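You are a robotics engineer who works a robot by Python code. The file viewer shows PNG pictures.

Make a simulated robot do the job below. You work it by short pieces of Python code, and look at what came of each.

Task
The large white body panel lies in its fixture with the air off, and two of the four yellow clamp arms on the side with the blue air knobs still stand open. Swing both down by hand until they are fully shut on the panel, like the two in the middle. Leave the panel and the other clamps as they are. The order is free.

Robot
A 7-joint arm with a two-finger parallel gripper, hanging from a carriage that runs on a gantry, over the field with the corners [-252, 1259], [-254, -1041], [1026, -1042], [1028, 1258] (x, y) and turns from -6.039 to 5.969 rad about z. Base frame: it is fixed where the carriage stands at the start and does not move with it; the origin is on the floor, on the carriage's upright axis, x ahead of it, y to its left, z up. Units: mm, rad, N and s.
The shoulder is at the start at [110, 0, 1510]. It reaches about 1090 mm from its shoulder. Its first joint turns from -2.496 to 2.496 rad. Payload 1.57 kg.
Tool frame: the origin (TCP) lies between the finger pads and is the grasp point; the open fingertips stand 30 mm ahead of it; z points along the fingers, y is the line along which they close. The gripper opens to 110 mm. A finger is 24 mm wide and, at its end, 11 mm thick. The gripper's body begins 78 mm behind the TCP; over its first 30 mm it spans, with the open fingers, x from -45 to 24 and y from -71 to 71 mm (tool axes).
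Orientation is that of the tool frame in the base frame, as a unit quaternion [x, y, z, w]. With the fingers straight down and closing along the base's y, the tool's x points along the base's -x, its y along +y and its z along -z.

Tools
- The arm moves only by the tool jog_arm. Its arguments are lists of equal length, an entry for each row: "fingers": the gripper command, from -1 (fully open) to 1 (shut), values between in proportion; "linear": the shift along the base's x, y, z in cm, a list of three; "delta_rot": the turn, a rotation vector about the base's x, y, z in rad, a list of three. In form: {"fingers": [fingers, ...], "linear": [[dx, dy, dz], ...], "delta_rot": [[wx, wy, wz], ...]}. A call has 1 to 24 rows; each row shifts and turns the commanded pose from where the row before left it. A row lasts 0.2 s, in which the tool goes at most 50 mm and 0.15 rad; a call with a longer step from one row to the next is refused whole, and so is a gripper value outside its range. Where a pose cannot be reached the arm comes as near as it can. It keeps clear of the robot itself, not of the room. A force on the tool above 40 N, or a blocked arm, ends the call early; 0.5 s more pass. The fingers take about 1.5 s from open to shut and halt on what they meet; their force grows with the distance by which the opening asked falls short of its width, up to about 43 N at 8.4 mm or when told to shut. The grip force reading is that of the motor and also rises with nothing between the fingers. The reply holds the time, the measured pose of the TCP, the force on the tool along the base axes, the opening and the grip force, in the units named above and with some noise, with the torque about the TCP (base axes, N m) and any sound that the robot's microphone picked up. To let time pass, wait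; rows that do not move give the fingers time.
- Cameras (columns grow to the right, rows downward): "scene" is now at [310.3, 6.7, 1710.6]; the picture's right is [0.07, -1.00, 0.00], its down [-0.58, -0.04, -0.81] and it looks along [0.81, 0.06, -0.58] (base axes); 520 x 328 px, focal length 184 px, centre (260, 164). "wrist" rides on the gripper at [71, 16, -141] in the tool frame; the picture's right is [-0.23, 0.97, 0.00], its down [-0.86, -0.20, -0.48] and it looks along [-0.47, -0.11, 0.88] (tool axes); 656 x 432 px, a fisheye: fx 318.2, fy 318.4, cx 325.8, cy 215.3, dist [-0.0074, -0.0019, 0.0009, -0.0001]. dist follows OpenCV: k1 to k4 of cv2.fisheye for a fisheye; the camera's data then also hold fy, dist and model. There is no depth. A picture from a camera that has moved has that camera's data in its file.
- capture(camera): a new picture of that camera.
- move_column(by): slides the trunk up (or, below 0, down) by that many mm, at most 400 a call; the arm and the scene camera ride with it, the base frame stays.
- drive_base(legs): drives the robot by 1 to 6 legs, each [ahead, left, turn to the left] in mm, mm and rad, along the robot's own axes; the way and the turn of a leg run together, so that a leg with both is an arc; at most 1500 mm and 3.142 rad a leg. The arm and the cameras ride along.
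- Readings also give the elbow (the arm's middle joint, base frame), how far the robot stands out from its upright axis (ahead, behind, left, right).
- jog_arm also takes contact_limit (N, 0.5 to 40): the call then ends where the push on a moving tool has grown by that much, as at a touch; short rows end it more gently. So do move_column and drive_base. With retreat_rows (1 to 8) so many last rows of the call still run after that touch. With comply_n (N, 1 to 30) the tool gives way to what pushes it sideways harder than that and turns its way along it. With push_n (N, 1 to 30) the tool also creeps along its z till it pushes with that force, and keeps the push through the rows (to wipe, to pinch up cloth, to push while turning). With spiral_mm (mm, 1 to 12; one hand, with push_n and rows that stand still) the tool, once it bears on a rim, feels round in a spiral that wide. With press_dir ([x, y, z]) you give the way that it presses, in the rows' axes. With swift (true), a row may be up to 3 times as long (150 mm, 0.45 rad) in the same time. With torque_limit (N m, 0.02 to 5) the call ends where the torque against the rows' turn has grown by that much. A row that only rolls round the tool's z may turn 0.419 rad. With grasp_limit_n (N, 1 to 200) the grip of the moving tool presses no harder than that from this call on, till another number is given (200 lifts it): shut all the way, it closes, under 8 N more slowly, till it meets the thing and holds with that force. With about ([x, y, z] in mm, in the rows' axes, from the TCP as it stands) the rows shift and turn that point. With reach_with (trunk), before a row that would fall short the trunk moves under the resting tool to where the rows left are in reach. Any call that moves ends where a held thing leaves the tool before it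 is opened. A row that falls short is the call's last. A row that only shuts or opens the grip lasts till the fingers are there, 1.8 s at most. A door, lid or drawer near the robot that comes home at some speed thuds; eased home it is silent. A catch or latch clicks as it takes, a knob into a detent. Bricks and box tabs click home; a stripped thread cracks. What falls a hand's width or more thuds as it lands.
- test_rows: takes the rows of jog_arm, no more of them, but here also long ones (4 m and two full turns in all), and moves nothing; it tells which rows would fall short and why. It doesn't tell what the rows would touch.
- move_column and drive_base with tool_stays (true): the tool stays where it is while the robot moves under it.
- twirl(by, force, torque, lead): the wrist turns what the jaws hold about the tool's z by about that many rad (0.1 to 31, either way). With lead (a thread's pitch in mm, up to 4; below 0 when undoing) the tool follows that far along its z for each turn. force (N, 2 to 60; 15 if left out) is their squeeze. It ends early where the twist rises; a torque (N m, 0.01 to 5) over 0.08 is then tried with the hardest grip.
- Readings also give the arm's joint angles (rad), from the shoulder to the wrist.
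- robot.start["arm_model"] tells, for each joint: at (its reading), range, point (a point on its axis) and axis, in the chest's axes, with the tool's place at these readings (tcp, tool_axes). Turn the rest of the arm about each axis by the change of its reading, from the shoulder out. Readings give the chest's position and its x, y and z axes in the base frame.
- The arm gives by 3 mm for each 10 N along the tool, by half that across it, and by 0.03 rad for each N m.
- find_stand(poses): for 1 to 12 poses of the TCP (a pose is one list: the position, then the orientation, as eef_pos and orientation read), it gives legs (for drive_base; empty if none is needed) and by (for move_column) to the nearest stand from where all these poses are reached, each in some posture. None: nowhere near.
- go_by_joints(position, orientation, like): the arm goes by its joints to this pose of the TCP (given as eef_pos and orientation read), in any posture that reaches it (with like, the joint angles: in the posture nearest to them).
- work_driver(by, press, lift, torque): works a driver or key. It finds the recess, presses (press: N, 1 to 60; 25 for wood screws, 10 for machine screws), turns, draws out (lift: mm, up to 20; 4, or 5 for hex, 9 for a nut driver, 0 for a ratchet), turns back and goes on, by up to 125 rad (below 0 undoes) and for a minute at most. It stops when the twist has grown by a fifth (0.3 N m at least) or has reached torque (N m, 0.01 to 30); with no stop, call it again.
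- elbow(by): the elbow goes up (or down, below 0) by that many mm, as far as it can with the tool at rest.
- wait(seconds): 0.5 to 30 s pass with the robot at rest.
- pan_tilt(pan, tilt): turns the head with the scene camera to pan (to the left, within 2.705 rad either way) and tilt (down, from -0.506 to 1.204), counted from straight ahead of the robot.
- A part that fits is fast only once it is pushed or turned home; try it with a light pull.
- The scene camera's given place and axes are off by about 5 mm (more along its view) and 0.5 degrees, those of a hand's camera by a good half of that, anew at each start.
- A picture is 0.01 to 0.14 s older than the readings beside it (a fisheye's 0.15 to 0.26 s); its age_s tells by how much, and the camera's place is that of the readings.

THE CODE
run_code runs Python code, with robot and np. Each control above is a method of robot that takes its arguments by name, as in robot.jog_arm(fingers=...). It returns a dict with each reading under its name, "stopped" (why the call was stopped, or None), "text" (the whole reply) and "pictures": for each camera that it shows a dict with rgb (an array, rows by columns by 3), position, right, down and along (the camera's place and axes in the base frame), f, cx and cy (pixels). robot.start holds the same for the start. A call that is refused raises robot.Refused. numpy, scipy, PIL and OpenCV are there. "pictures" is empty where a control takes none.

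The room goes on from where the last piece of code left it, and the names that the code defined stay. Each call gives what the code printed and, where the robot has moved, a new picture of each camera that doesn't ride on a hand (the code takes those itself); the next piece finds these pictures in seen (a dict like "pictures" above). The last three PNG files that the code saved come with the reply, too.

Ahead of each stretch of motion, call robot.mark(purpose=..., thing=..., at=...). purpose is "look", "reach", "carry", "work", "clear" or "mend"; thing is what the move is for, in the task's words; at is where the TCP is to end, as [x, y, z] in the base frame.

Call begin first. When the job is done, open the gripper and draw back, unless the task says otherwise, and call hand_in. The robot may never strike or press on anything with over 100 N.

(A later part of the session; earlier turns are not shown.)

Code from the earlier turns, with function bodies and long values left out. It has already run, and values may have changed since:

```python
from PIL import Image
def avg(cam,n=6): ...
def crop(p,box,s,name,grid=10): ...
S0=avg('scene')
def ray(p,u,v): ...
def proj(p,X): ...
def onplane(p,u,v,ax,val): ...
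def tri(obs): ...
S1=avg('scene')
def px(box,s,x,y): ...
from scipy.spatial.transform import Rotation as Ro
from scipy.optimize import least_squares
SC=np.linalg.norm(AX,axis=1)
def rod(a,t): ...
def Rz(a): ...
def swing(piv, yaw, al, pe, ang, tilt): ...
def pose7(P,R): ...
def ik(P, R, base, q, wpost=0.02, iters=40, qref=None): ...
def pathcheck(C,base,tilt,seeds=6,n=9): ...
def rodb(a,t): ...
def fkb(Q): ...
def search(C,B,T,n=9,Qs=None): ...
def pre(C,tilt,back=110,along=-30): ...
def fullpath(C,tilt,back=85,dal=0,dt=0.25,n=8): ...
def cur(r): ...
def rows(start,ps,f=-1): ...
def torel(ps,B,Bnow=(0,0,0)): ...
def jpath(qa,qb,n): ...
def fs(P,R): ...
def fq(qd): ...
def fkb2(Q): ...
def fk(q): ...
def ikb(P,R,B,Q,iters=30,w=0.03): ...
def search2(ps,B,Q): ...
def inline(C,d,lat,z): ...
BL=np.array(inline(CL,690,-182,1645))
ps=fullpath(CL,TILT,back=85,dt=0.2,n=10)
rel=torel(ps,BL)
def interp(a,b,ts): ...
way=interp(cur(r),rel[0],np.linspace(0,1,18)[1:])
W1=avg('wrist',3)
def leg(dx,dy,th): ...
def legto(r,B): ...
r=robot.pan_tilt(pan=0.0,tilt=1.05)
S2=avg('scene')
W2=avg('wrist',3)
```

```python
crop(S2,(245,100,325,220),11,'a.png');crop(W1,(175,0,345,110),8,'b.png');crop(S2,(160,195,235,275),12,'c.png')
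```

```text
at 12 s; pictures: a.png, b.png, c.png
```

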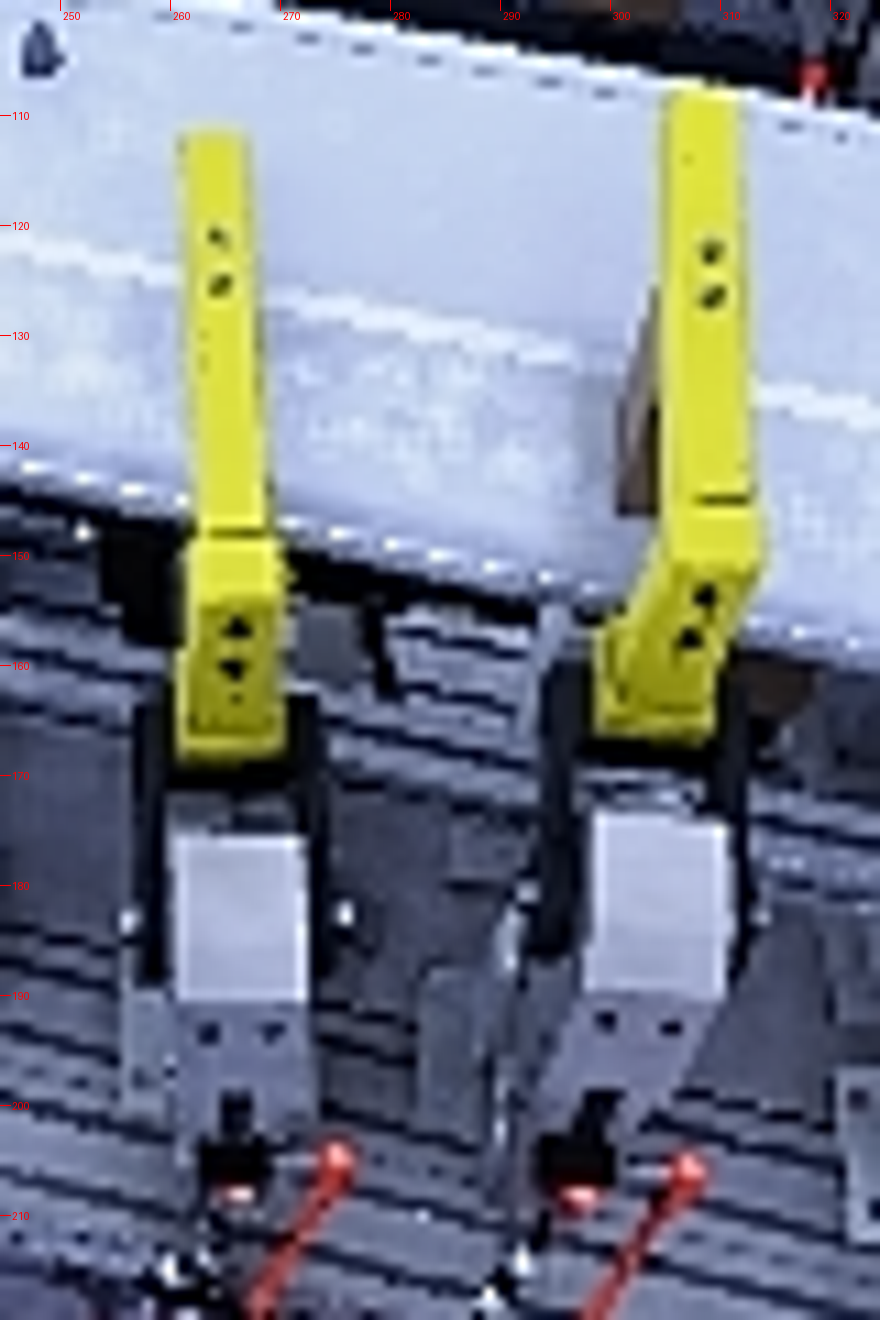

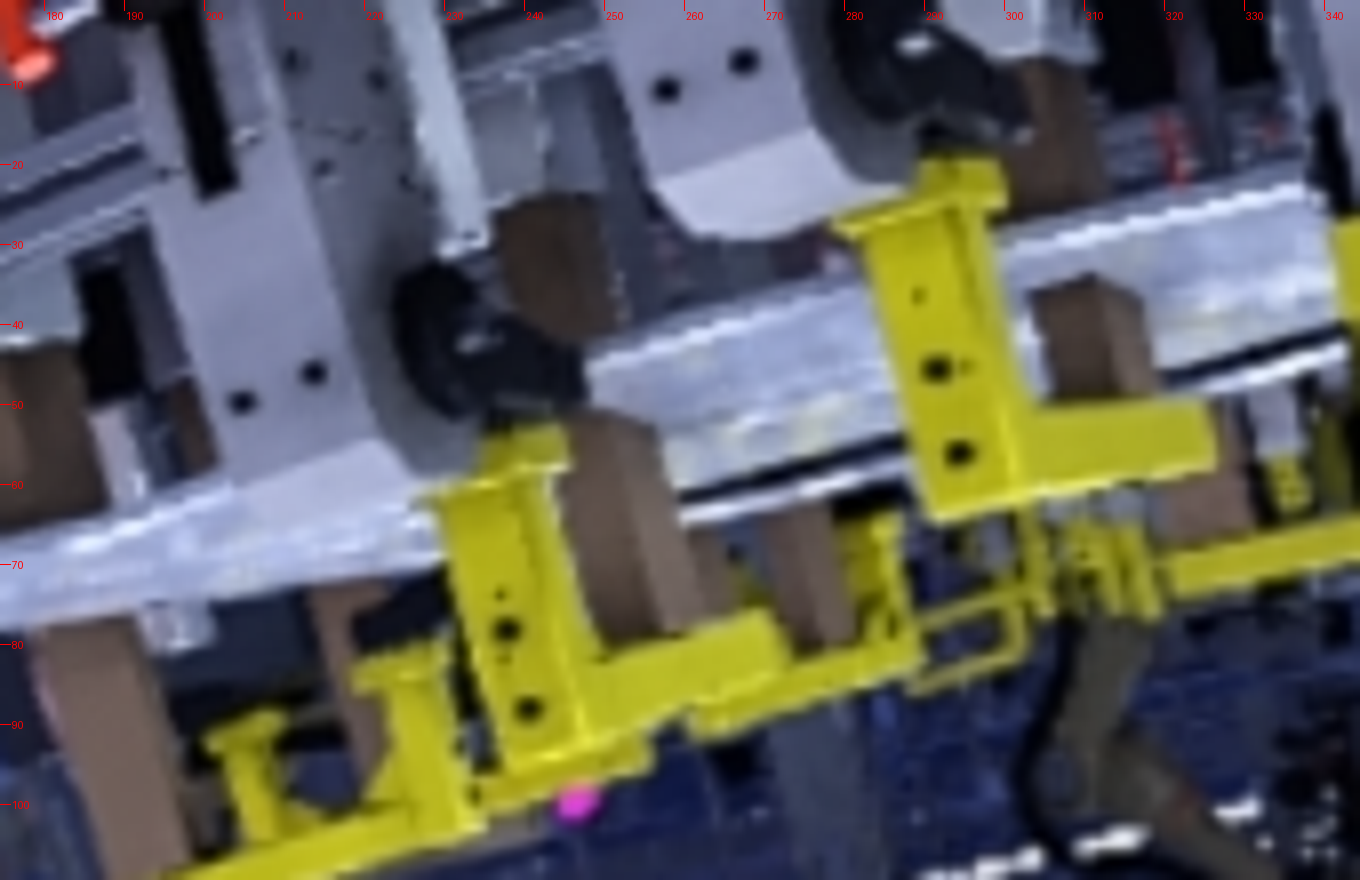

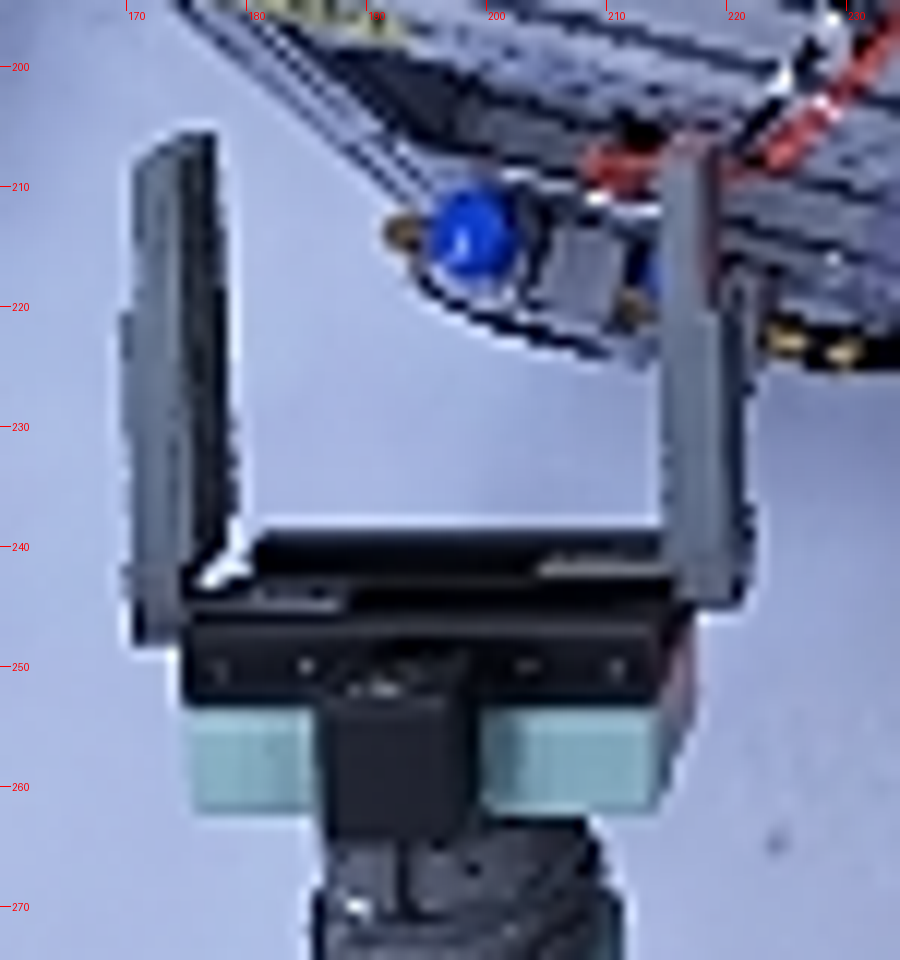

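```python
V={'S0a':(S0,(135,85),9),'S0b':(S0,(280,70),9),'S0m':(S0,(215,105),10),'S1a':(S1,(145,125),9),'S1b':(S1,(270,110),9),'S1m':(S1,(215,135),10),
'W1a':(W1,(320,0),8),'W1b':(W1,(90,60),7),'W1m':(W1,(175,0),8),'S2a':(S2,(190,120),14),'S2b':(S2,(335,140),9),'S2m':(S2,(245,100),11),'S2h':(S2,(160,195),12),'W2c':(W2,(190,0),6),'W2':(W2,(0,0),2)}
TXT='''A holeL S0m 241 728 S1m 265 712 S2m 208 1033 W1m 743 62
A holeR S0m 290 722 S1m 309 705 S2m 272 1032 W1m 667 89
A pivL S0m 168 678 S1m 201 657 S2m 128 920 W1m 915 43
A pivR S0m 340 655 S1m 350 633 S2m 345 912
A led S0m 290 957 S1m 310 897 S2m 237 1193
A r1 S0m 221 405 S1m 247 415 S2m 236 627 W1m 960 453
A r2 S0m 229 451 S1m 249 454 S2m 233 667 W1m 937 369
A tipc S0m 180 181 S1m 208 175 S2m 214 130
B holeL S0m 540 639 S1m 529 635 S2m 605 1020 W1m 314 373
B holeR S0m 589 636 S1m 573 634 S2m 671 1026 W1m 242 402
B pivL S0m 467 580 S1m 465 573 S2m 524 895 W1m 472 343
B pivR S0m 643 575 S2m 762 915
B led S0m 566 879 S1m 550 833 S2m 578 1197
B r1 S0m 547 312 S1m 535 340 S2m 705 596 W1m 529 709
B r2 S0m 544 361 S1m 534 380 S2m 690 637 W1m 507 629
B tipc S0m 505 104 S1m 502 106 S2m 702 88
L holeL W1a 324 144
L holeR W1a 238 160 S0a 643 688 S2a 540 728
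L pivR S2a 637 680
L led S0a 665 907 S1a 625 780 S2a 568 970
L b1 S0a 487 437 S1a 498 486 W1a 370 1076 W2c 560 905
L b2 S0a 502 484 S1a 509 513 W1a 353 971 W2c 497 735
L b3 S0a 557 650 S1a 548 622 W1a 290 560
L b4 S0a 569 683 S1a 556 650 W1a 273 463
L tipFL S0a 441 352 S1a 458 407 S2a 145 742
L tipFR S0a 518 350 S1a 522 405 S2a 297 740
L tipNL S2a 138 900 W2c 700 985
L tipNR S2a 290 903 W2c 510 1025 W1a 328 1170
L botL S0a 560 770 S1a 547 704 W1a 303 203
L botR S0a 630 768 S1a 603 702 W1a 172 220 S2a 512 1018
L brL S1a 472 237 S2a 200 198 W1a 512 1115
L brR S1a 522 235 S2a 325 210
L br2R S0a 585 417 S1a 572 390 S2a 447 403
R holeL S0b 362 807 S1b 383 741 W1b 358 305 S2b 289 551
R holeR W1b 319 323
R pivL W1b 506 237 S2b 177 435
R led S0b 357 1040 S1b 385 925 S2b 182 695
R b1 S0b 762 408 S1b 685 537 W1b 303 1188
R b2 S0b 730 468 S1b 662 570 W1b 289 1116
R b3 S0b 583 720 S1b 560 727 W1b 215 752
R b4 S0b 560 762 S1b 540 752 W1b 203 683
R tipFL S0b 706 310 S1b 640 450 W1b 403 1222 S2b 1195 735
R tipFR S0b 785 308 S1b 700 447 S2b 1330 742
R tipNR S0b 823 352 S1b 728 497 S2b 1365 887
R tipNL S0b 745 355 S1b 668 500 S2b 1225 885 W1b 345 1245
R botL S0b 455 872 S1b 460 828 W1b 208 446 S2b 390 778
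R botR S0b 515 870 S1b 510 826 W1b 160 465
R brL S0b 530 120 S1b 505 237 W1b 648 1102 S2b 1003 120
R brR S0b 585 118 S1b 555 235 S2b 1118 108
R br2R S0b 437 414 S1b 440 420 S2b 612 210
H fL S2h 180 135
H fR S2h 665 150
H gL W2 840 298
H gR W2 458 381'''
def parse(TXT):
    O=[]
    for ln in TXT.strip().split('\n'):
        w=ln.split()
        for i in range(2,len(w),3):
            p,b,s=V[w[i]];O.append((w[0],w[1],w[i],np.array(px(b,s,float(w[i+1]),float(w[i+2])))))
    return O
O=parse(TXT)
HP=cur(r)
par=dict(hs=-55,hn=13,hz=5,pn=42,ls=-70,lz=-150,w=15,bw=12,bh=2)
for c,(x,y,z,yw,op) in dict(A=(1110,180,1100,16,0),B=(1130,15,1135,9,0),L=(1115,365,1150,13,100),R=(1130,-232,1190,17,102)).items():
    par.update({c+'x':x,c+'y':y,c+'z':z,c+'yaw':yw})
    if c in'AB':par.update({c+'ra':65,c+'r1':120,c+'r2':95,c+'tip':300,c+'top':140})
    else:par.update({c+'op':op,c+'top':150,c+'tip':300,c+'knee':65,c+'b1':280,c+'b2':250,c+'b3':150,c+'b4':120,c+'bra':295,c+'brp':0,c+'br2a':160,c+'br2p':0})
for cam in'SW':
    for k in range(6):par[cam+str(k)]=0
for v in('S0','S1','S2','W1','W2'):
    for k in range(3):par[v+'r'+str(k)]=0
def camfix(p,P,v):
    M=np.column_stack([p['right'],p['down'],p['along']]);c=v[0]
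    M2=M@Ro.from_rotvec(np.radians([P[c+str(k+3)]+P.get(v+'r'+str(k),0) for k in range(3)])).as_matrix()
    q=dict(p);q['position']=p['position']+M@np.array([P[c+str(k)] for k in range(3)]);q['right'],q['down'],q['along']=M2.T;return q
def point(c,k,P,op=None):
    if c=='H':return HP[0]+HP[1]@np.array({'fL':(-12,55,30),'fR':(-12,-55,30),'gL':(12,55,30),'gR':(12,-55,30)}[k])
    sg=1 if k[-1]=='L' else -1;arm=True
    if k[:4]=='hole':l=(P['hs'],sg*P['hn'],P['hz']);arm=False
    elif k[:3]=='piv':l=(0,sg*P['pn'],0);arm=False
    elif k=='led':l=(P['ls'],0,P['lz']);arm=False
    elif k in('r1','r2'):l=(P[c+'ra'],0,P[c+k])
    elif k=='tipc':l=(P[c+'tip'],0,P[c+'top'])
    elif k in('b1','b2','b3','b4'):l=(P[c+k],0,P[c+'top']+P['bh'])
    elif k[:3]=='tip':l=(P[c+'tip'],sg*P['w'],P[c+'top']-(2*P['w'] if k[3]=='F' else 0))
    elif k[:3]=='bot':l=(P[c+'knee'],sg*P['w'],P[c+'top'])
    elif k[:3]=='br2':l=(P[c+'br2a'],sg*P['bw'],P[c+'br2p'])
    else:l=(P[c+'bra'],sg*P['bw'],P[c+'brp'])
    l=np.array(l,float)
    if arm:l=rod(np.array([0,1.,0]),-np.radians(P.get(c+'op',0) if op is None else op))@l
    return np.array([P[c+'x'],P[c+'y'],P[c+'z']])+Rz(np.radians(P[c+'yaw']))@l
def fit(par,O):
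    keys=list(par)
    def resid(x):
        P=dict(zip(keys,x));cams={v:camfix(V[v][0],P,v[:2]) for v in V};out=[]
        for c,k,v,uv in O: out+=list((proj(cams[v],point(c,k[:-1] if k[-1]=='*' else k,P,P.get(c+'op2') if k[-1]=='*' else None))-uv)/(1.5 if c=='H' else 1.0 if v[:2]=='W2' else 0.4))
        for k in keys:
            if k[0] in'SW' and len(k)==2: out.append(P[k]/([4,4,7,.4,.4,.4][int(k[1])]*(1 if k[0]=='S' else .6)))
            elif k[0] in'SW' : out.append(P[k]/0.1)
        out.append((P['bh']-2)/2)
        return np.array(out)
    s=least_squares(resid,[par[k] for k in keys],loss='soft_l1')
    cov=np.linalg.pinv(s.jac.T@s.jac);P=dict(zip(keys,s.x));sd=dict(zip(keys,np.sqrt(np.diag(cov))))
    rr=resid(s.x);print('rms',np.sqrt(np.mean(rr**2)))
    for i,o in enumerate(O):
        if np.abs(rr[2*i:2*i+2]).max()>2:print(o[:3],rr[2*i:2*i+2])
    print(', '.join('%s %.1f(%.1f)'%(k,P[k],sd[k]) for k in keys if not(k[0] in 'SW' and len(k)>2)));return P
PF=fit(par,O)
```

```text
rms 1.2146058656016674
('L', 'pivR', 'S2a') [  3.4 -17. ]
('L', 'tipNL', 'W2c') [ 2.4 -0.2]
('L', 'tipNR', 'S2a') [-0.9 -2.2]
('L', 'botL', 'S0a') [2.5 0.9]
('L', 'botL', 'W1a') [-5.  -0.9]
('R', 'pivL', 'W1b') [-2.   4.2]
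('R', 'botL', 'W1b') [-2.7 -0.7]
('R', 'brR', 'S2b') [-0.9  2.6]
('H', 'gL', 'W2') [-2.8  0.4]
hs -52.3(1.2), hn 12.9(0.3), hz 0.1(1.1), pn 46.8(0.7), ls -79.8(1.7), lz -146.0(2.3), w 14.9(0.2), bw 13.4(0.4), bh 2.8(0.6), Ax 1103.8(2.7), Ay 173.1(2.1), Az 1077.2(2.2), Ayaw 15.9(0.3), Ara 70.0(1.8), Ar1 126.0(1.6), Ar2 95.9(1.5), Atip 318.7(7.3), Atop 147.8(5.3), Bx 1130.3(2.7), By 10.5(2.5), Bz 1124.5(2.3), Byaw 7.9(0.3), Bra 70.8(1.8), Br1 124.0(1.6), Br2 93.9(1.6), Btip 316.3(6.9), Btop 143.7(4.8), Lx 1134.0(3.4), Ly 372.1(2.0), Lz 1147.5(2.4), Lyaw 14.9(0.3), Lop 104.9(0.4), Ltop 150.2(2.5), Ltip 317.1(2.8), Lknee 68.0(2.1), Lb1 296.9(2.6), Lb2 270.7(2.6), Lb3 165.0(2.3), Lb4 139.1(2.3), Lbra 311.5(2.4), Lbrp -0.5(2.9), Lbr2a 175.5(4.1), Lbr2p -1.7(3.3), Rx 1132.7(2.8), Ry -231.9(3.3), Rz 1191.1(2.5), Ryaw 14.2(0.4), Rop 105.6(0.2), Rtop 138.6(1.7), Rtip 361.7(2.4), Rknee 68.9(1.8), Rb1 340.5(2.4), Rb2 314.5(2.5), Rb3 179.2(2.0), Rb4 153.5(2.0), Rbra 354.2(2.2), Rbrp -38.2(1.8), Rbr2a 192.1(2.3), Rbr2p -56.0(1.8), S0 1.1(2.4), S1 1.4(2.3), S2 11.4(3.3), S3 -0.3(0.2), S4 0.1(0.1), S5 0.2(0.2), W0 1.4(1.7), W1 0.7(1.0), W2 1.4(2.1), W3 0.3(0.2), W4 0.2(0.2), W5 -0.2(0.1)
at 12 s; pictures: none, as the robot has not moved
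```

```python
O=[o for o in O if o[:3] not in [('L','pivR','S2a'),('L','botL','W1a')]]
PF=fit(PF,O)
def clampof(P,c,al): return dict(piv=np.array([P[c+'x'],P[c+'y'],P[c+'z']]),yaw=np.radians(P[c+'yaw']),al=al,pe=P[c+'top']-8,op=np.radians(P[c+'op']))
def sw(C,a,tilt,dal=0,dpe=0): return swing(C['piv'],C['yaw'],C['al']+dal,C['pe']+dpe,a,tilt)
def simpath(r,ps):
    x,y,hh=r['robot x, y, heading'];B=np.array([[x,y,hh,r['chest position'][2]]]);Q=np.array([r['joint angles']]);out=[]
    for P,R in ps:
        Q,e,W=ikb(P[None],R[None],B,Q,iters=14,w=0.004);out.append((Q[0],e[0],W[0]))
    return out
for al in (235,265):
  CL=clampof(PF,'L',al)
  for tilt in (0.45,0.55,0.65):
    ps=[sw(CL,CL['op'],tilt)]+[sw(CL,a,tilt) for a in np.linspace(CL['op'],-0.05,15)[1:]]+[sw(CL,0,tilt,-50,80)]
    print(al,tilt,robot.test_rows(**rows(cur(r),ps))['text'])
CL=clampof(PF,'L',235);ps=[sw(CL,a,0.65) for a in np.linspace(CL['op'],-0.05,15)]
for (q,e,W),p_ in zip(simpath(r,ps),ps): print(np.round(np.degrees(q*SC)).astype(int),round(e,1),np.round(W[[6,9,11,13]].ravel()).astype(int),p_[0])
```

```text
rms 0.7398321025147973
('A', 'pivL', 'W1m') [ 2.1 -0.4]
('L', 'tipNL', 'W2c') [ 2.3 -0.2]
('L', 'tipNR', 'S2a') [-0.9 -2.3]
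('L', 'botL', 'S0a') [2.7 1.2]
('R', 'pivL', 'W1b') [-1.8  4.1]
('R', 'botL', 'W1b') [-2.7 -0.8]
('R', 'brR', 'S2b') [-0.9  2.6]
('H', 'gL', 'W2') [-2.8  0.3]
('H', 'gR', 'W2') [ 2.  -0.9]
hs -52.7(1.2), hn 12.9(0.3), hz 0.1(1.1), pn 47.0(0.7), ls -80.2(1.7), lz -146.2(2.3), w 14.9(0.2), bw 13.4(0.4), bh 2.9(0.6), Ax 1104.0(2.7), Ay 173.5(2.1), Az 1076.8(2.2), Ayaw 15.9(0.3), Ara 69.7(1.8), Ar1 126.0(1.6), Ar2 95.9(1.5), Atip 318.4(7.3), Atop 147.8(5.4), Bx 1130.5(2.7), By 10.8(2.5), Bz 1124.0(2.3), Byaw 7.9(0.3), Bra 70.5(1.8), Br1 124.0(1.7), Br2 93.9(1.6), Btip 316.1(7.0), Btop 143.6(4.9), Lx 1135.6(3.4), Ly 372.5(2.0), Lz 1147.0(2.4), Lyaw 14.9(0.3), Lop 105.0(0.4), Ltop 151.6(2.4), Ltip 317.9(2.8), Lknee 67.7(2.1), Lb1 297.7(2.7), Lb2 271.5(2.6), Lb3 165.9(2.3), Lb4 139.9(2.3), Lbra 312.2(2.4), Lbrp 1.0(2.9), Lbr2a 176.3(4.1), Lbr2p -0.1(3.3), Rx 1133.1(2.8), Ry -231.6(3.3), Rz 1190.5(2.5), Ryaw 14.2(0.4), Rop 105.6(0.2), Rtop 138.9(1.6), Rtip 361.9(2.4), Rknee 69.0(1.8), Rb1 340.7(2.4), Rb2 314.6(2.5), Rb3 179.3(2.0), Rb4 153.6(2.0), Rbra 354.4(2.2), Rbrp -37.8(1.8), Rbr2a 192.2(2.3), Rbr2p -55.7(1.8), S0 1.3(2.4), S1 1.7(2.4), S2 11.8(3.3), S3 -0.3(0.2), S4 0.1(0.1), S5 0.2(0.2), W0 1.5(1.7), W1 0.8(1.0), W2 1.4(2.1), W3 0.3(0.2), W4 0.2(0.2), W5 -0.2(0.1)
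235 0.45 would fall short: row 14, 15, 16 (row 14: the arm can't take that pose from this posture; short by 14.0 mm and 0.052 rad; another posture of the arm reaches the last pose; with reach_with the robot looks for a place from which the rows are in reach)
235 0.55 would fall short: row 15, 16 (row 15: the arm can't take that pose from this posture; short by 38.0 mm and 0.14 rad; another posture of the arm reaches the last pose; with reach_with the robot looks for a place from which the rows are in reach)
235 0.65 would fall short: row 15, 16 (row 15: the arm can't take that pose from this posture; short by 23.0 mm and 0.07 rad; another posture of the arm reaches the last pose; with reach_with the robot looks for a place from which the rows are in reach)
265 0.45 would fall short: row 14, 15, 16 (row 14: the arm can't take that pose from this posture; short by 36.0 mm and 0.122 rad; no clear posture reaches the last pose from here; it does with the tool turned by [0.209, -0.14, 0.087] rad about the base axes; with reach_with the robot looks for a place from which the rows are in reach)
265 0.55 would fall short: row 14, 15, 16 (row 14: the arm can't take that pose from this posture; short by 22.0 mm and 0.07 rad; no clear posture reaches the last pose from here; it does with the tool turned by [0.209, 0.052, 0.14] rad about the base axes; with reach_with the robot looks for a place from which the rows are in reach)
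265 0.65 would fall short: row 14, 15, 16 (row 14: the arm can't take that pose from this posture; short by 8.0 mm and 0.017 rad; another posture of the arm reaches the last pose; with reach_with the robot looks for a place from which the rows are in reach)
[ -74  -14   31   72 -112  -98  128] 0.0 [ 628    7 1339  708   81 1185  731  188 1124  805  284 1153] [ 942.9  321.2 1336.9]
[-72 -19  40  87 -98 -91 119] 0.0 [ 638  -14 1351  729   69 1212  739  186 1168  809  285 1199] [ 969.2  328.2 1361.9]
[-63 -18  45 100 -87 -81 111] 0.0 [ 632  -19 1355  736   67 1232  747  190 1209  818  288 1243] [ 998.6  336.  1383.1]
[-53 -15  48 111 -75 -72 102] 0.0 [ 626  -15 1355  744   72 1251  758  197 1249  834  292 1287] [1030.4  344.5 1399.9]
[-45  -9  49 118 -60 -65  90] 0.0 [ 625   -3 1352  756   84 1268  775  206 1288  855  298 1327] [1064.1  353.5 1412.3]
[-39  -3  49 122 -44 -62  77] 0.0 [ 633   14 1349  775  100 1285  797  216 1324  880  305 1365] [1099.1  362.8 1419.8]
[-36   5  49 123 -28 -62  65] 0.0 [ 649   34 1349  799  117 1306  824  227 1359  911  313 1398] [1134.8  372.3 1422.4]
[-35  12  49 119 -14 -65  55] 0.0 [ 669   56 1354  826  135 1329  855  239 1391  945  322 1427] [1170.5  381.8 1420. ]
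[-35  20  49 112  -3 -67  47] 0.0 [ 689   80 1361  852  155 1351  888  253 1421  983  332 1451] [1205.5  391.2 1412.7]
[-36  29  48 102   5 -69  39] 0.0 [ 707  108 1373  875  180 1373  923  269 1446 1024  343 1469] [1239.3  400.2 1400.6]
[-38  38  46  88  10 -70  30] 0.0 [ 724  140 1389  896  209 1394  959  287 1468 1067  354 1482] [1271.2  408.7 1384. ]
[-39  48  42  72  11 -70  21] 0.0 [ 740  175 1412  916  242 1418  997  308 1487 1111  366 1488] [1300.7  416.5 1363. ]
[-37  61  35  52   7 -67  13] 0.0 [ 760  208 1447  939  276 1451 1038  330 1505 1155  378 1489] [1327.2  423.6 1338.2]
[-28  76  20  25  -2 -60  10] 0.0 [ 795  222 1501  973  297 1498 1085  347 1523 1199  390 1483] [1350.2  429.7 1309.9]
[ -6  92  -8  -8 -14 -49  17] 50.1 [ 839  183 1564 1009  279 1555 1117  339 1540 1220  382 1476] [1369.4  434.8 1278.7]
at 12 s; pictures: scene
```

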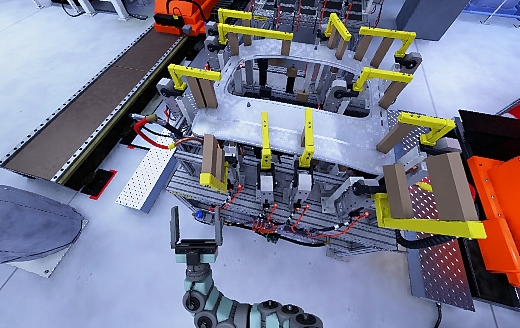

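```python
def bnow(r):
    a=r['chest axes'][0];x,y,hh=r['robot x, y, heading'];return np.array([(x+r['chest position'][0])/2,(y+r['chest position'][1])/2,(hh+np.arctan2(a[1],a[0]))/2])
def teststand(r,C,B,tilt,pre=[]):
    ps=pre+[sw(C,a,tilt) for a in np.linspace(C['op'],-0.07,17)]+[sw(C,0,tilt,-50,75)]
    t=robot.test_rows(**rows(cur(r),torel(ps,B,bnow(r))))['text']
    return 'ok' if t.startswith('every') else t[18:70]
for tilt in (0.55,0.65):
  for d in (640,660,680):
    print(tilt,d,[teststand(r,CL,inline(CL,d,lat,1645),tilt) for lat in (-160,-185,-210)])
```

```text
0.55 640 ['ok', 'ok', 'ok']
0.55 660 ['ok', 'ok', "row 17 (row 17: the arm can't take that pose from th"]
0.55 680 ["row 17 (row 17: the arm can't take that pose from th", "row 17 (row 17: the arm can't take that pose from th", "row 17 (row 17: the arm can't take that pose from th"]
0.65 640 ['ok', 'ok', 'ok']
0.65 660 ['ok', 'ok', 'ok']
0.65 680 ['ok', 'ok', "row 17 (row 17: the arm can't take that pose from th"]
at 12 s; pictures: scene
```

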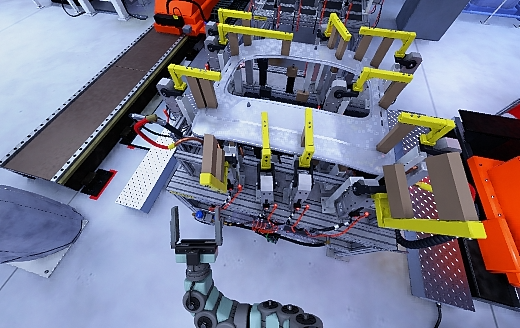

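```python
BL=np.array(inline(CL,655,-178,1645));b=bnow(r)
d=Rz(-b[2])[:2,:2]@(BL[:2]-b[:2]);print(d)
robot.mark(purpose="reach",thing="left open yellow clamp arm",at=[float(v) for v in np.array(r['eef_pos'])+np.r_[BL[:2]-b[:2],0]])
r=robot.drive_base(legs=[[float(d[0]),float(d[1]),0.]]);print(r['text'])
S3=avg('scene');W3=avg('wrist',3)
from PIL import ImageDraw
def overlay(p,v,P,cs,s,name,box=None):
    q=camfix(p,P,v);H,Wd=p['rgb'].shape[:2];box=box or (0,0,Wd,H)
    im=Image.fromarray(p['rgb']).crop(box).resize(((box[2]-box[0])*s,(box[3]-box[1])*s),Image.BICUBIC);d=ImageDraw.Draw(im)
    for c,op in cs:
        for k in ('b1','b2','b3','b4','tipFL','tipFR','tipNL','tipNR','botL','botR','brL','brR','br2R','pivL','pivR','holeL','holeR','led'):
            u=(proj(q,point(c,k,P,op))-box[:2]+0.5)*s;d.ellipse([u[0]-3,u[1]-3,u[0]+3,u[1]+3],outline=(255,0,0))
    im.save(name)
overlay(W3,'W3',PF,[('L',None)],2,'w.png');overlay(S3,'S3',PF,[('L',None),('R',None)],4,'s.png',(150,110,500,290))
```

```text
[ 72.4 -27.9]
time: 12.8
eef_pos: [910.3, 314.0, 1350.6]
orientation: [-0.057, 0.453, 0.113, 0.883]
wrist_force: [-0.5, 0.0, -0.7]
torque: [-0.03, 0.01, -0.04]
width: 110.0
grip_force: 0.0
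joint angles: [-1.475, -0.154, 0.12, 0.478, -1.974, -0.545, 1.686]
elbow: [706.3, 38.4, 1187.2]
trunk travel left (down, up): [-584.0, 11.0]
robot x, y, heading: [548.8, 32.1, 0.254]
stands out: [453.0, 140.0, 252.0, 184.0]
chest position: [546.8, 32.6, 1645.1]
chest axes: [[0.9681, 0.2506, 0.0], [-0.2506, 0.9681, 0.0], [0.0, 0.0, 1.0]]
head pan, tilt: [-0.002, 1.051]
at 13 s; pictures: scene, w.png, s.png
```

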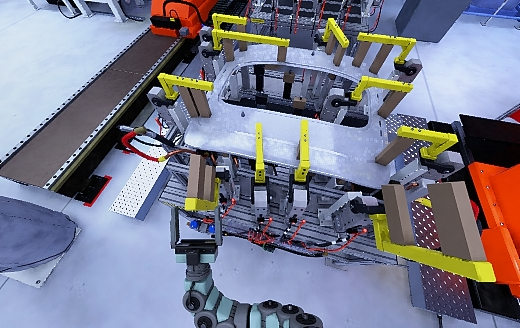

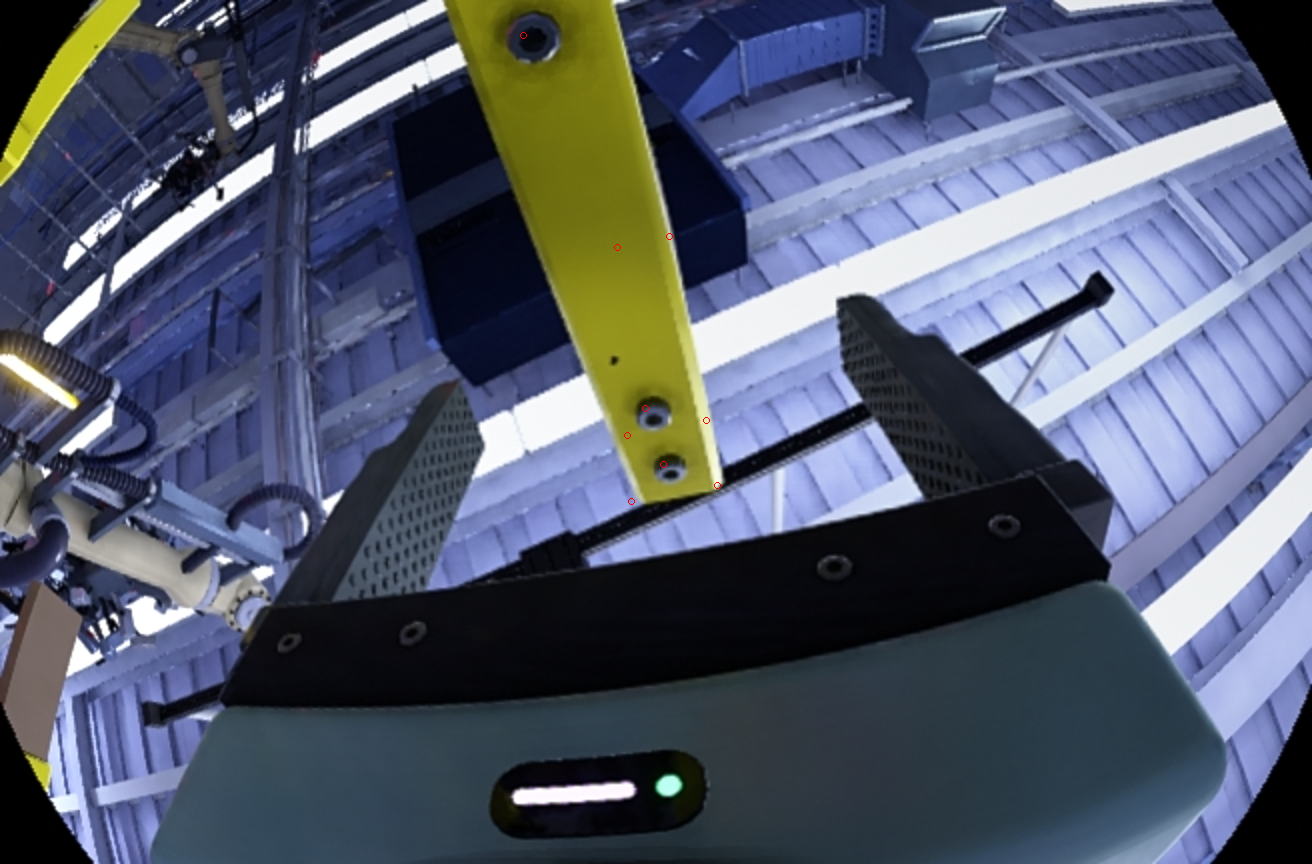

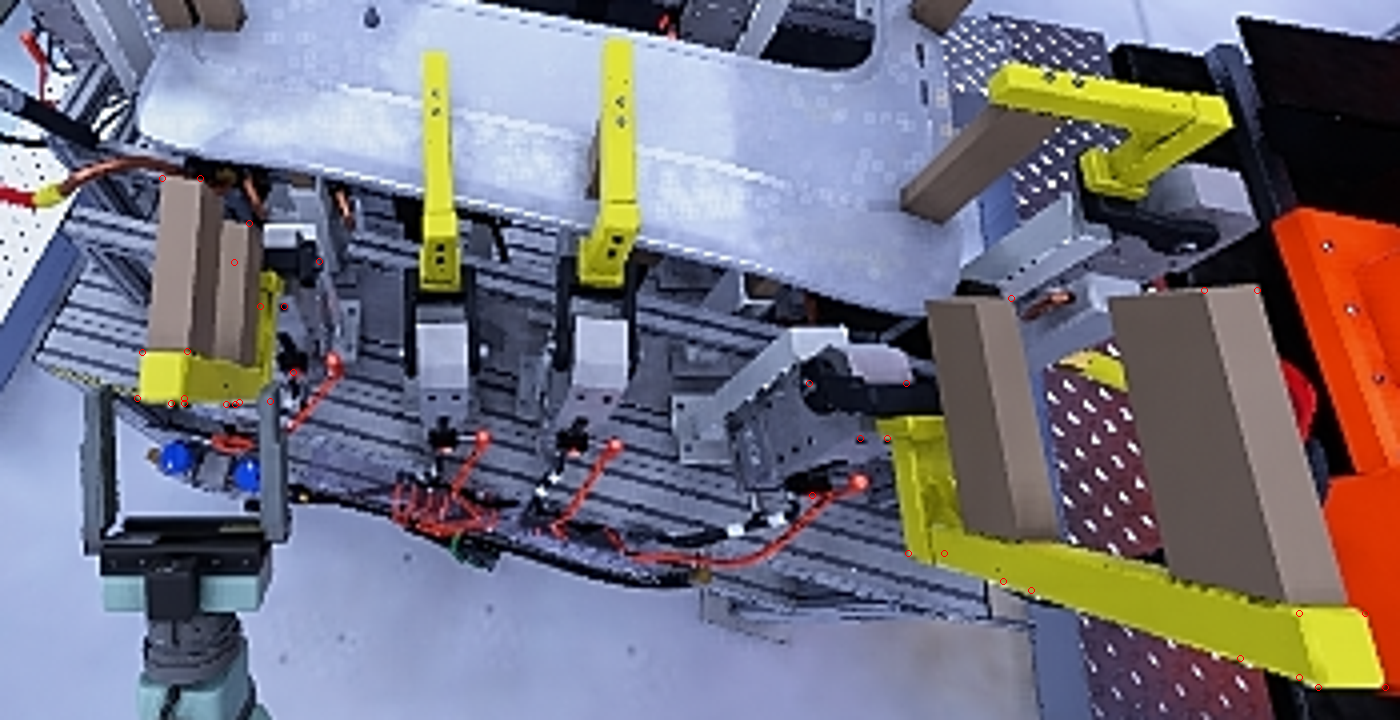

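```python
V['W3']=(W3,(0,0),2)
O+=parse('''L b1 W3 670 468
L b2 W3 653 413
L b3 W3 534 37''')
for k in range(3):PF['W3r%d'%k]=0
PF=fit(PF,O)
CL=clampof(PF,'L',238);TILT=0.62
G=sw(CL,CL['op'],TILT);print(G[0])
way=interp(cur(r),G,[0.25,0.55,0.85,1.0])
ps=[sw(CL,a,TILT) for a in np.linspace(CL['op'],-0.07,17)][1:]+[sw(CL,0,TILT,-50,75)]
t=robot.test_rows(**rows(cur(r),way+ps))['text'];print(t)
if t.startswith('every'):
    robot.mark(purpose="reach",thing="left open yellow clamp arm",at=[float(v) for v in G[0]])
    r=robot.jog_arm(**rows(cur(r),way+[G],f=[-0.7,-0.4,-0.1,0.1,1]));print(r['text'])
    W4=avg('wrist',2);overlay(W4,'W4',PF,[('L',None)],2,'w.png')
```

```text
rms 0.7475993880583537
('A', 'pivL', 'W1m') [ 2.1 -0.4]
('L', 'tipNL', 'W2c') [ 3.1 -0.2]
('L', 'tipNR', 'S2a') [-1.  -2.2]
('L', 'tipNR', 'W1a') [-0.8 -2.3]
('L', 'botL', 'S0a') [2.6 1.2]
('R', 'pivL', 'W1b') [-1.8  4.1]
('R', 'botL', 'W1b') [-2.7 -0.8]
('R', 'brR', 'S2b') [-0.9  2.6]
('H', 'gL', 'W2') [-2.7  0.4]
hs -52.5(1.2), hn 12.8(0.3), hz 0.1(1.1), pn 46.8(0.7), ls -80.0(1.7), lz -145.6(2.2), w 14.8(0.2), bw 13.4(0.4), bh 3.0(0.6), Ax 1101.8(2.3), Ay 175.4(1.7), Az 1077.0(2.0), Ayaw 16.1(0.3), Ara 69.5(1.7), Ar1 125.5(1.5), Ar2 95.5(1.5), Atip 316.9(7.2), Atop 147.3(5.3), Bx 1128.8(2.4), By 13.5(1.8), Bz 1124.0(2.1), Byaw 8.1(0.3), Bra 70.4(1.7), Br1 123.5(1.6), Br2 93.5(1.6), Btip 314.3(6.8), Btop 143.3(4.8), Lx 1132.8(2.8), Ly 373.9(1.7), Lz 1146.8(2.1), Lyaw 15.1(0.2), Lop 104.9(0.4), Ltop 151.4(2.4), Ltip 316.2(2.5), Lknee 67.4(2.0), Lb1 296.2(2.4), Lb2 270.3(2.4), Lb3 165.5(2.3), Lb4 139.3(2.2), Lbra 311.0(2.1), Lbrp 1.4(2.8), Lbr2a 175.3(4.1), Lbr2p -0.0(3.3), Rx 1132.1(2.6), Ry -227.9(2.4), Rz 1190.2(2.3), Ryaw 14.4(0.4), Rop 105.5(0.2), Rtop 138.3(1.6), Rtip 360.4(2.1), Rknee 68.7(1.8), Rb1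 339.3(2.2), Rb2 313.3(2.3), Rb3 178.6(2.0), Rb4 153.1(1.9), Rbra 353.0(1.9), Rbrp -37.7(1.8), Rbr2a 191.5(2.2), Rbr2p -55.4(1.8), S0 0.3(2.2), S1 2.7(2.3), S2 14.4(2.0), S3 -0.4(0.2), S4 0.0(0.1), S5 0.1(0.1), W0 0.4(1.4), W1 0.7(0.9), W2 2.1(1.6), W3 0.3(0.2), W4 0.3(0.1), W5 -0.1(0.1)
[ 940.   321.9 1340. ]
every row is in reach
time: 14.7
eef_pos: [941.7, 322.0, 1340.7]
orientation: [-0.044, 0.335, 0.123, 0.933]
wrist_force: [2.7, -10.5, 0.5]
torque: [0.24, -0.29, -0.1]
width: 30.1
grip_force: 42.9
joint angles: [-1.478, -0.115, 0.223, 0.365, -1.969, -0.607, 1.974]
elbow: [754.7, 66.6, 1182.1]
joints allow a turn about the tool's z of: [1.047, -5.411]
trunk travel left (down, up): [-584.0, 11.0]
robot x, y, heading: [549.0, 31.9, 0.254]
stands out: [482.0, 140.0, 244.0, 158.0]
chest position: [547.8, 32.9, 1645.8]
chest axes: [[0.9682, 0.2502, 0.0], [-0.2502, 0.9682, -0.001], [-0.0002, 0.001, 1.0]]
head pan, tilt: [-0.002, 1.051]
at 15 s; pictures: scene, w.png
```

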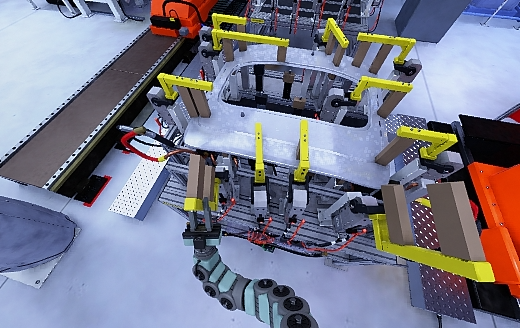

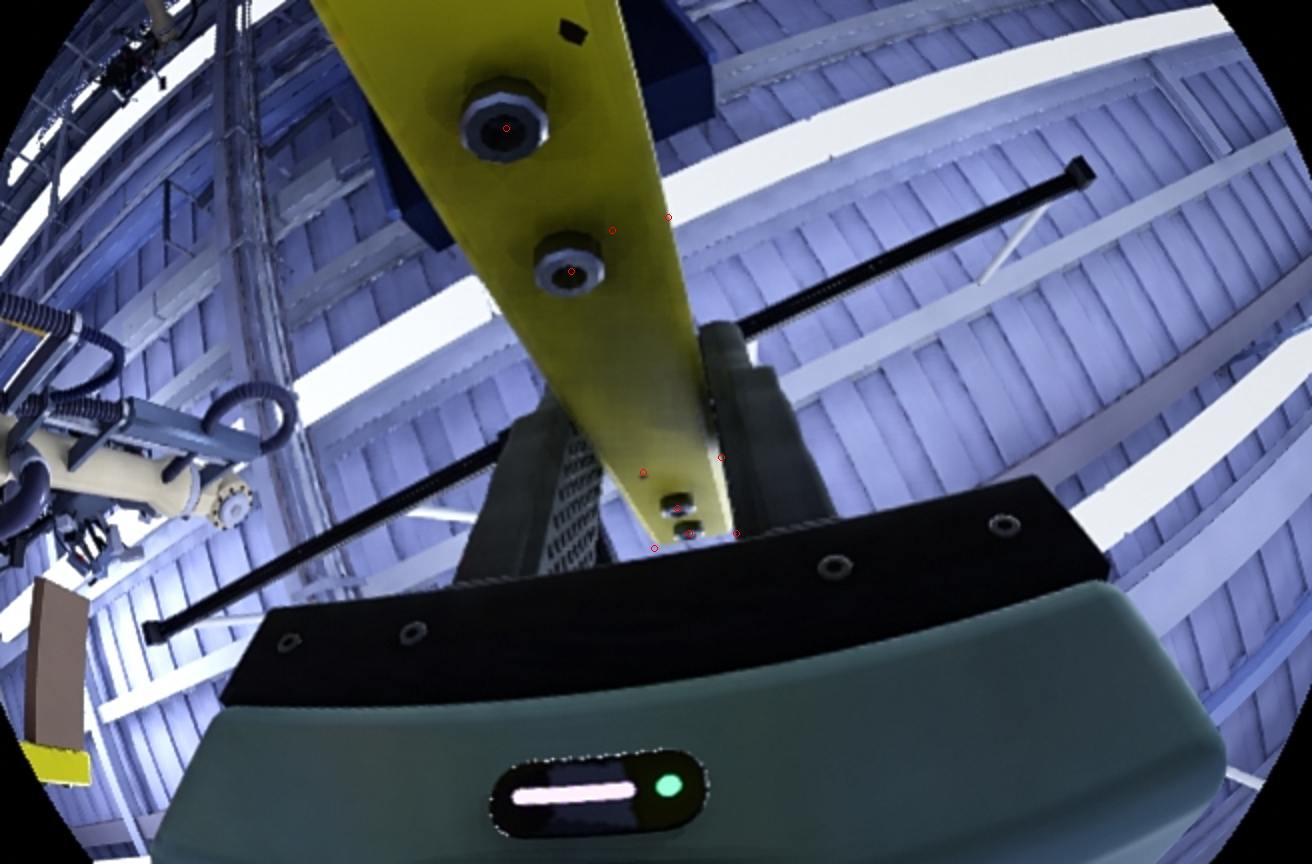

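```python
def axes(C):
    return np.array([np.cos(C['yaw']),np.sin(C['yaw']),0]),np.array([-np.sin(C['yaw']),np.cos(C['yaw']),0]),np.array([0,0,1.])
def report(r,C,cmd):
    s,n,z=axes(C);P,R=cur(r);d=P-C['piv'];rad=d-(d@n)*n;rr=np.linalg.norm(rad);er=rad/rr;et=np.cross(n,er)
    F=np.array(r['wrist_force']);T=np.array(r['torque']);e=P-cmd[0]
    ang=np.degrees(np.arctan2(d@z,d@s)-np.arctan2(C['pe'],C['al']))
    print('stopped',r['stopped'],'| angle %.1f radius %.1f n %.1f'%(ang,rr,d@n),'| F tan,rad,n',np.array([F@et,F@er,F@n]),'| T',np.round([T@et,T@er,T@n],2).tolist(),'| err',np.array([e@et,e@er,e@n]),'rot err deg',np.degrees(Ro.from_matrix(R@cmd[1].T).as_rotvec()),'w',r['width'])
    print(r['text'])
cmd=G
CL['piv']=CL['piv']-1.5*axes(CL)[1]
a0=np.degrees(CL['op'])
angs=a0-np.cumsum([1,2,3,3.5,3.5,3.5,3.5,3,2])
way=[sw(CL,np.radians(a),TILT) for a in angs]
robot.mark(purpose="work",thing="left open yellow clamp arm",at=[float(v) for v in sw(CL,0,TILT)[0]])
r=robot.jog_arm(**rows(cmd,way,f=1));cmd=way[-1];print(angs[-1]);report(r,CL,cmd)
W5=avg('wrist',2);overlay(W5,'W5',PF,[('L',angs[-1])],2,'w.png')
```

```text
79.86907179738276
stopped None | angle 81.4 radius 277.3 n 0.0 | F tan,rad,n [-18.6   1.5   0.1] | T [-0.05, -0.13, 0.68] | err [-7.6 -0.4  0. ] rot err deg [-0.4  1.2 -0.1] w 30.4
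time: 17.0
eef_pos: [1030.7, 344.8, 1403.0]
orientation: [-0.071, 0.539, 0.109, 0.832]
wrist_force: [-17.2, -4.5, -5.7]
torque: [-0.17, 0.66, -0.14]
width: 30.4
grip_force: 42.8
joint angles: [-0.927, -0.099, 0.169, 0.553, -1.548, -0.351, 1.44]
elbow: [727.6, 84.4, 1215.2]
joints allow a turn about the tool's z of: [1.396, -4.538]
trunk travel left (down, up): [-584.0, 11.0]
robot x, y, heading: [549.2, 32.1, 0.254]
stands out: [579.0, 141.0, 236.0, 164.0]
chest position: [545.4, 33.1, 1645.4]
chest axes: [[0.9681, 0.2505, -0.0021], [-0.2505, 0.9681, -0.0001], [0.0021, 0.0006, 1.0]]
head pan, tilt: [-0.002, 1.051]
at 17 s; pictures: scene, w.png
```

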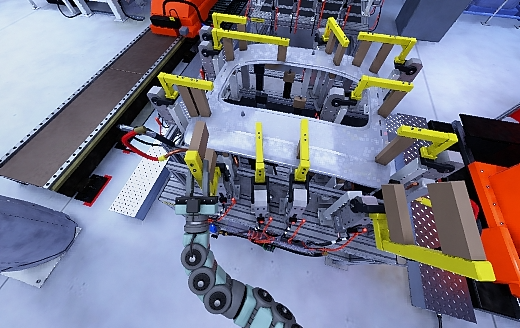

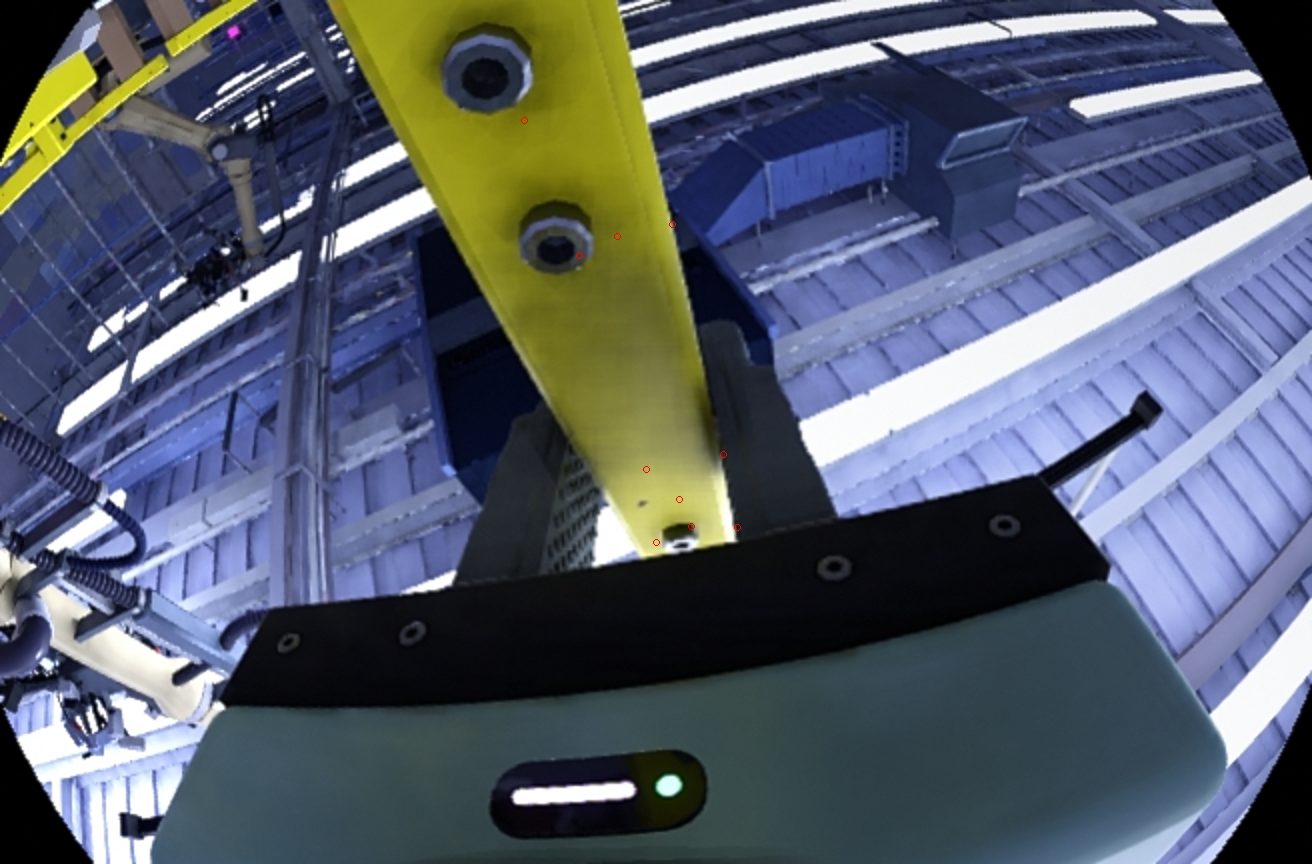

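```python
def fitang(p,obs,c='L',a=80,P=None):
    P=P or PF;q=camfix(p,P,'W9')
    def f(x):
        s_=Rz(np.radians(P[c+'yaw']));out=[]
        for k,uv in obs.items():
            X=point(c,k,P,x[0]);er=X-np.array([P[c+'x'],P[c+'y'],P[c+'z']]);er/=np.linalg.norm(er)
            out+=list(proj(q,X+x[1]*s_[:,1]+x[2]*er)-px((0,0),2,*uv))
        return out
    s=least_squares(f,[a,0,0]);return s.x,np.round(s.fun,1)
print(fitang(W4,{'b4':(504,122),'b3':(569,264),'b2':(677,505),'b1':(687,530)},a=105))
print(fitang(W5,{'b4':(486,70),'b3':(556,238),'b2':(680,538)}))
S4=avg('scene');overlay(S4,'S4',PF,[('L',82)],8,'s.png',(160,110,260,260))
```

```text
(array([104.7,  -0.2,  -1. ]), array([ 0.2, -0.3, -0.3,  0.4, -0.3, -0.2,  0.4, -0. ]))
(array([83.6, -0.3, -2.8]), array([-0.2, -0.7,  0.1,  1.1,  0.2, -0.8]))
at 17 s; pictures: s.png
```

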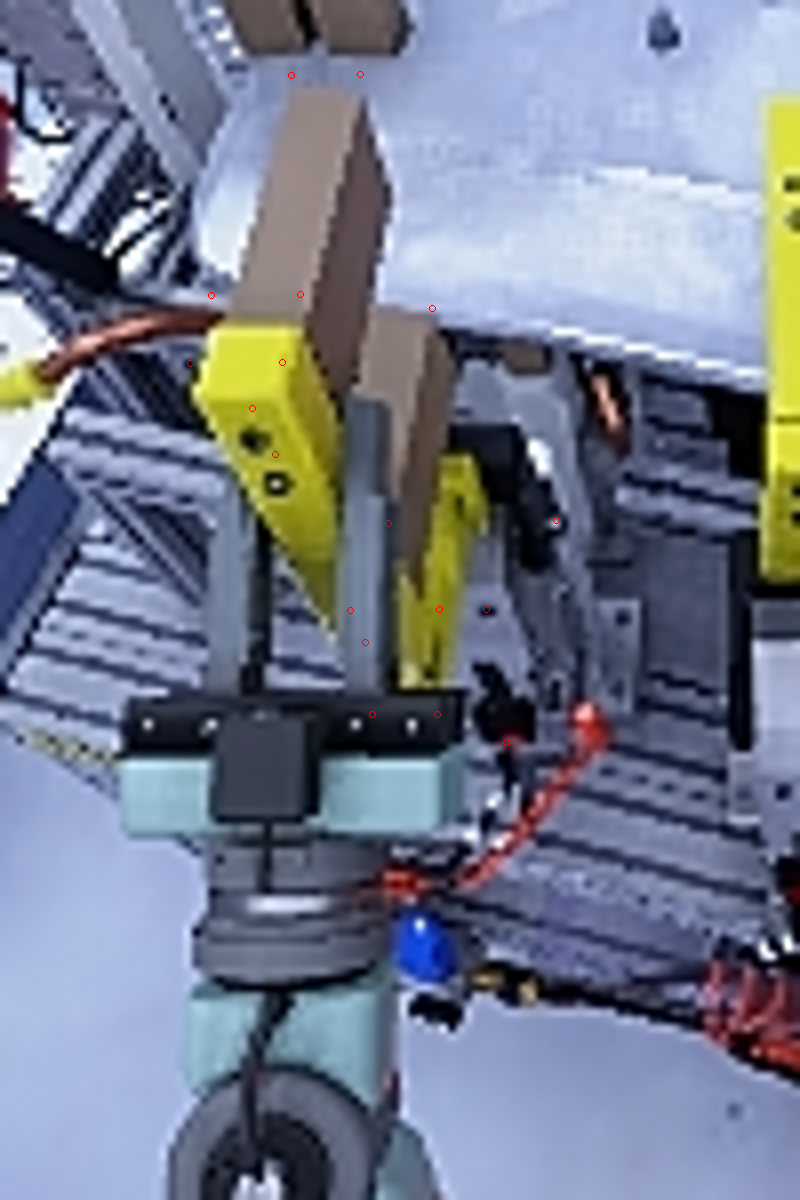

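```python
a0=angs[-1]
angs=a0-np.cumsum([1]+[2]*20+[1])
way=[sw(CL,np.radians(a),TILT) for a in angs]
t=robot.test_rows(**rows(cmd,way,f=1))['text'];print(t)
r=robot.jog_arm(**rows(cmd,way,f=1));cmd=way[-1];print(angs[-1]);report(r,CL,cmd)
W6=avg('wrist',2);overlay(W6,'W6',PF,[('L',angs[-1]+3)],2,'w.png')
S5=avg('scene');overlay(S5,'S5',PF,[('L',angs[-1]+3)],6,'s.png',(150,60,310,230))
```

```text
every row is in reach
37.86907179738276
stopped None | angle 38.6 radius 279.6 n -1.0 | F tan,rad,n [-10.2  -0.4  -5.2] | T [0.11, -0.25, 0.67] | err [-3.6  1.8 -1. ] rot err deg [-0.3  1.1 -0.1] w 29.7
time: 21.9
eef_pos: [1227.2, 396.7, 1409.0]
orientation: [-0.105, 0.801, 0.077, 0.585]
wrist_force: [-8.0, -7.5, 3.2]
torque: [-0.16, 0.65, -0.27]
width: 29.7
grip_force: 43.5
joint angles: [-0.522, 0.129, 0.113, 0.555, -0.332, -0.487, 0.384]
elbow: [878.3, 223.4, 1328.8]
joints allow a turn about the tool's z of: [3.316, -4.014]
trunk travel left (down, up): [-584.0, 11.0]
robot x, y, heading: [549.2, 32.1, 0.254]
stands out: [781.0, 140.0, 239.0, 104.0]
chest position: [547.4, 33.6, 1644.5]
chest axes: [[0.9682, 0.2503, -0.0007], [-0.2503, 0.9682, -0.0004], [0.0005, 0.0005, 1.0]]
head pan, tilt: [-0.002, 1.051]
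at 22 s; pictures: scene, w.png, s.png
```

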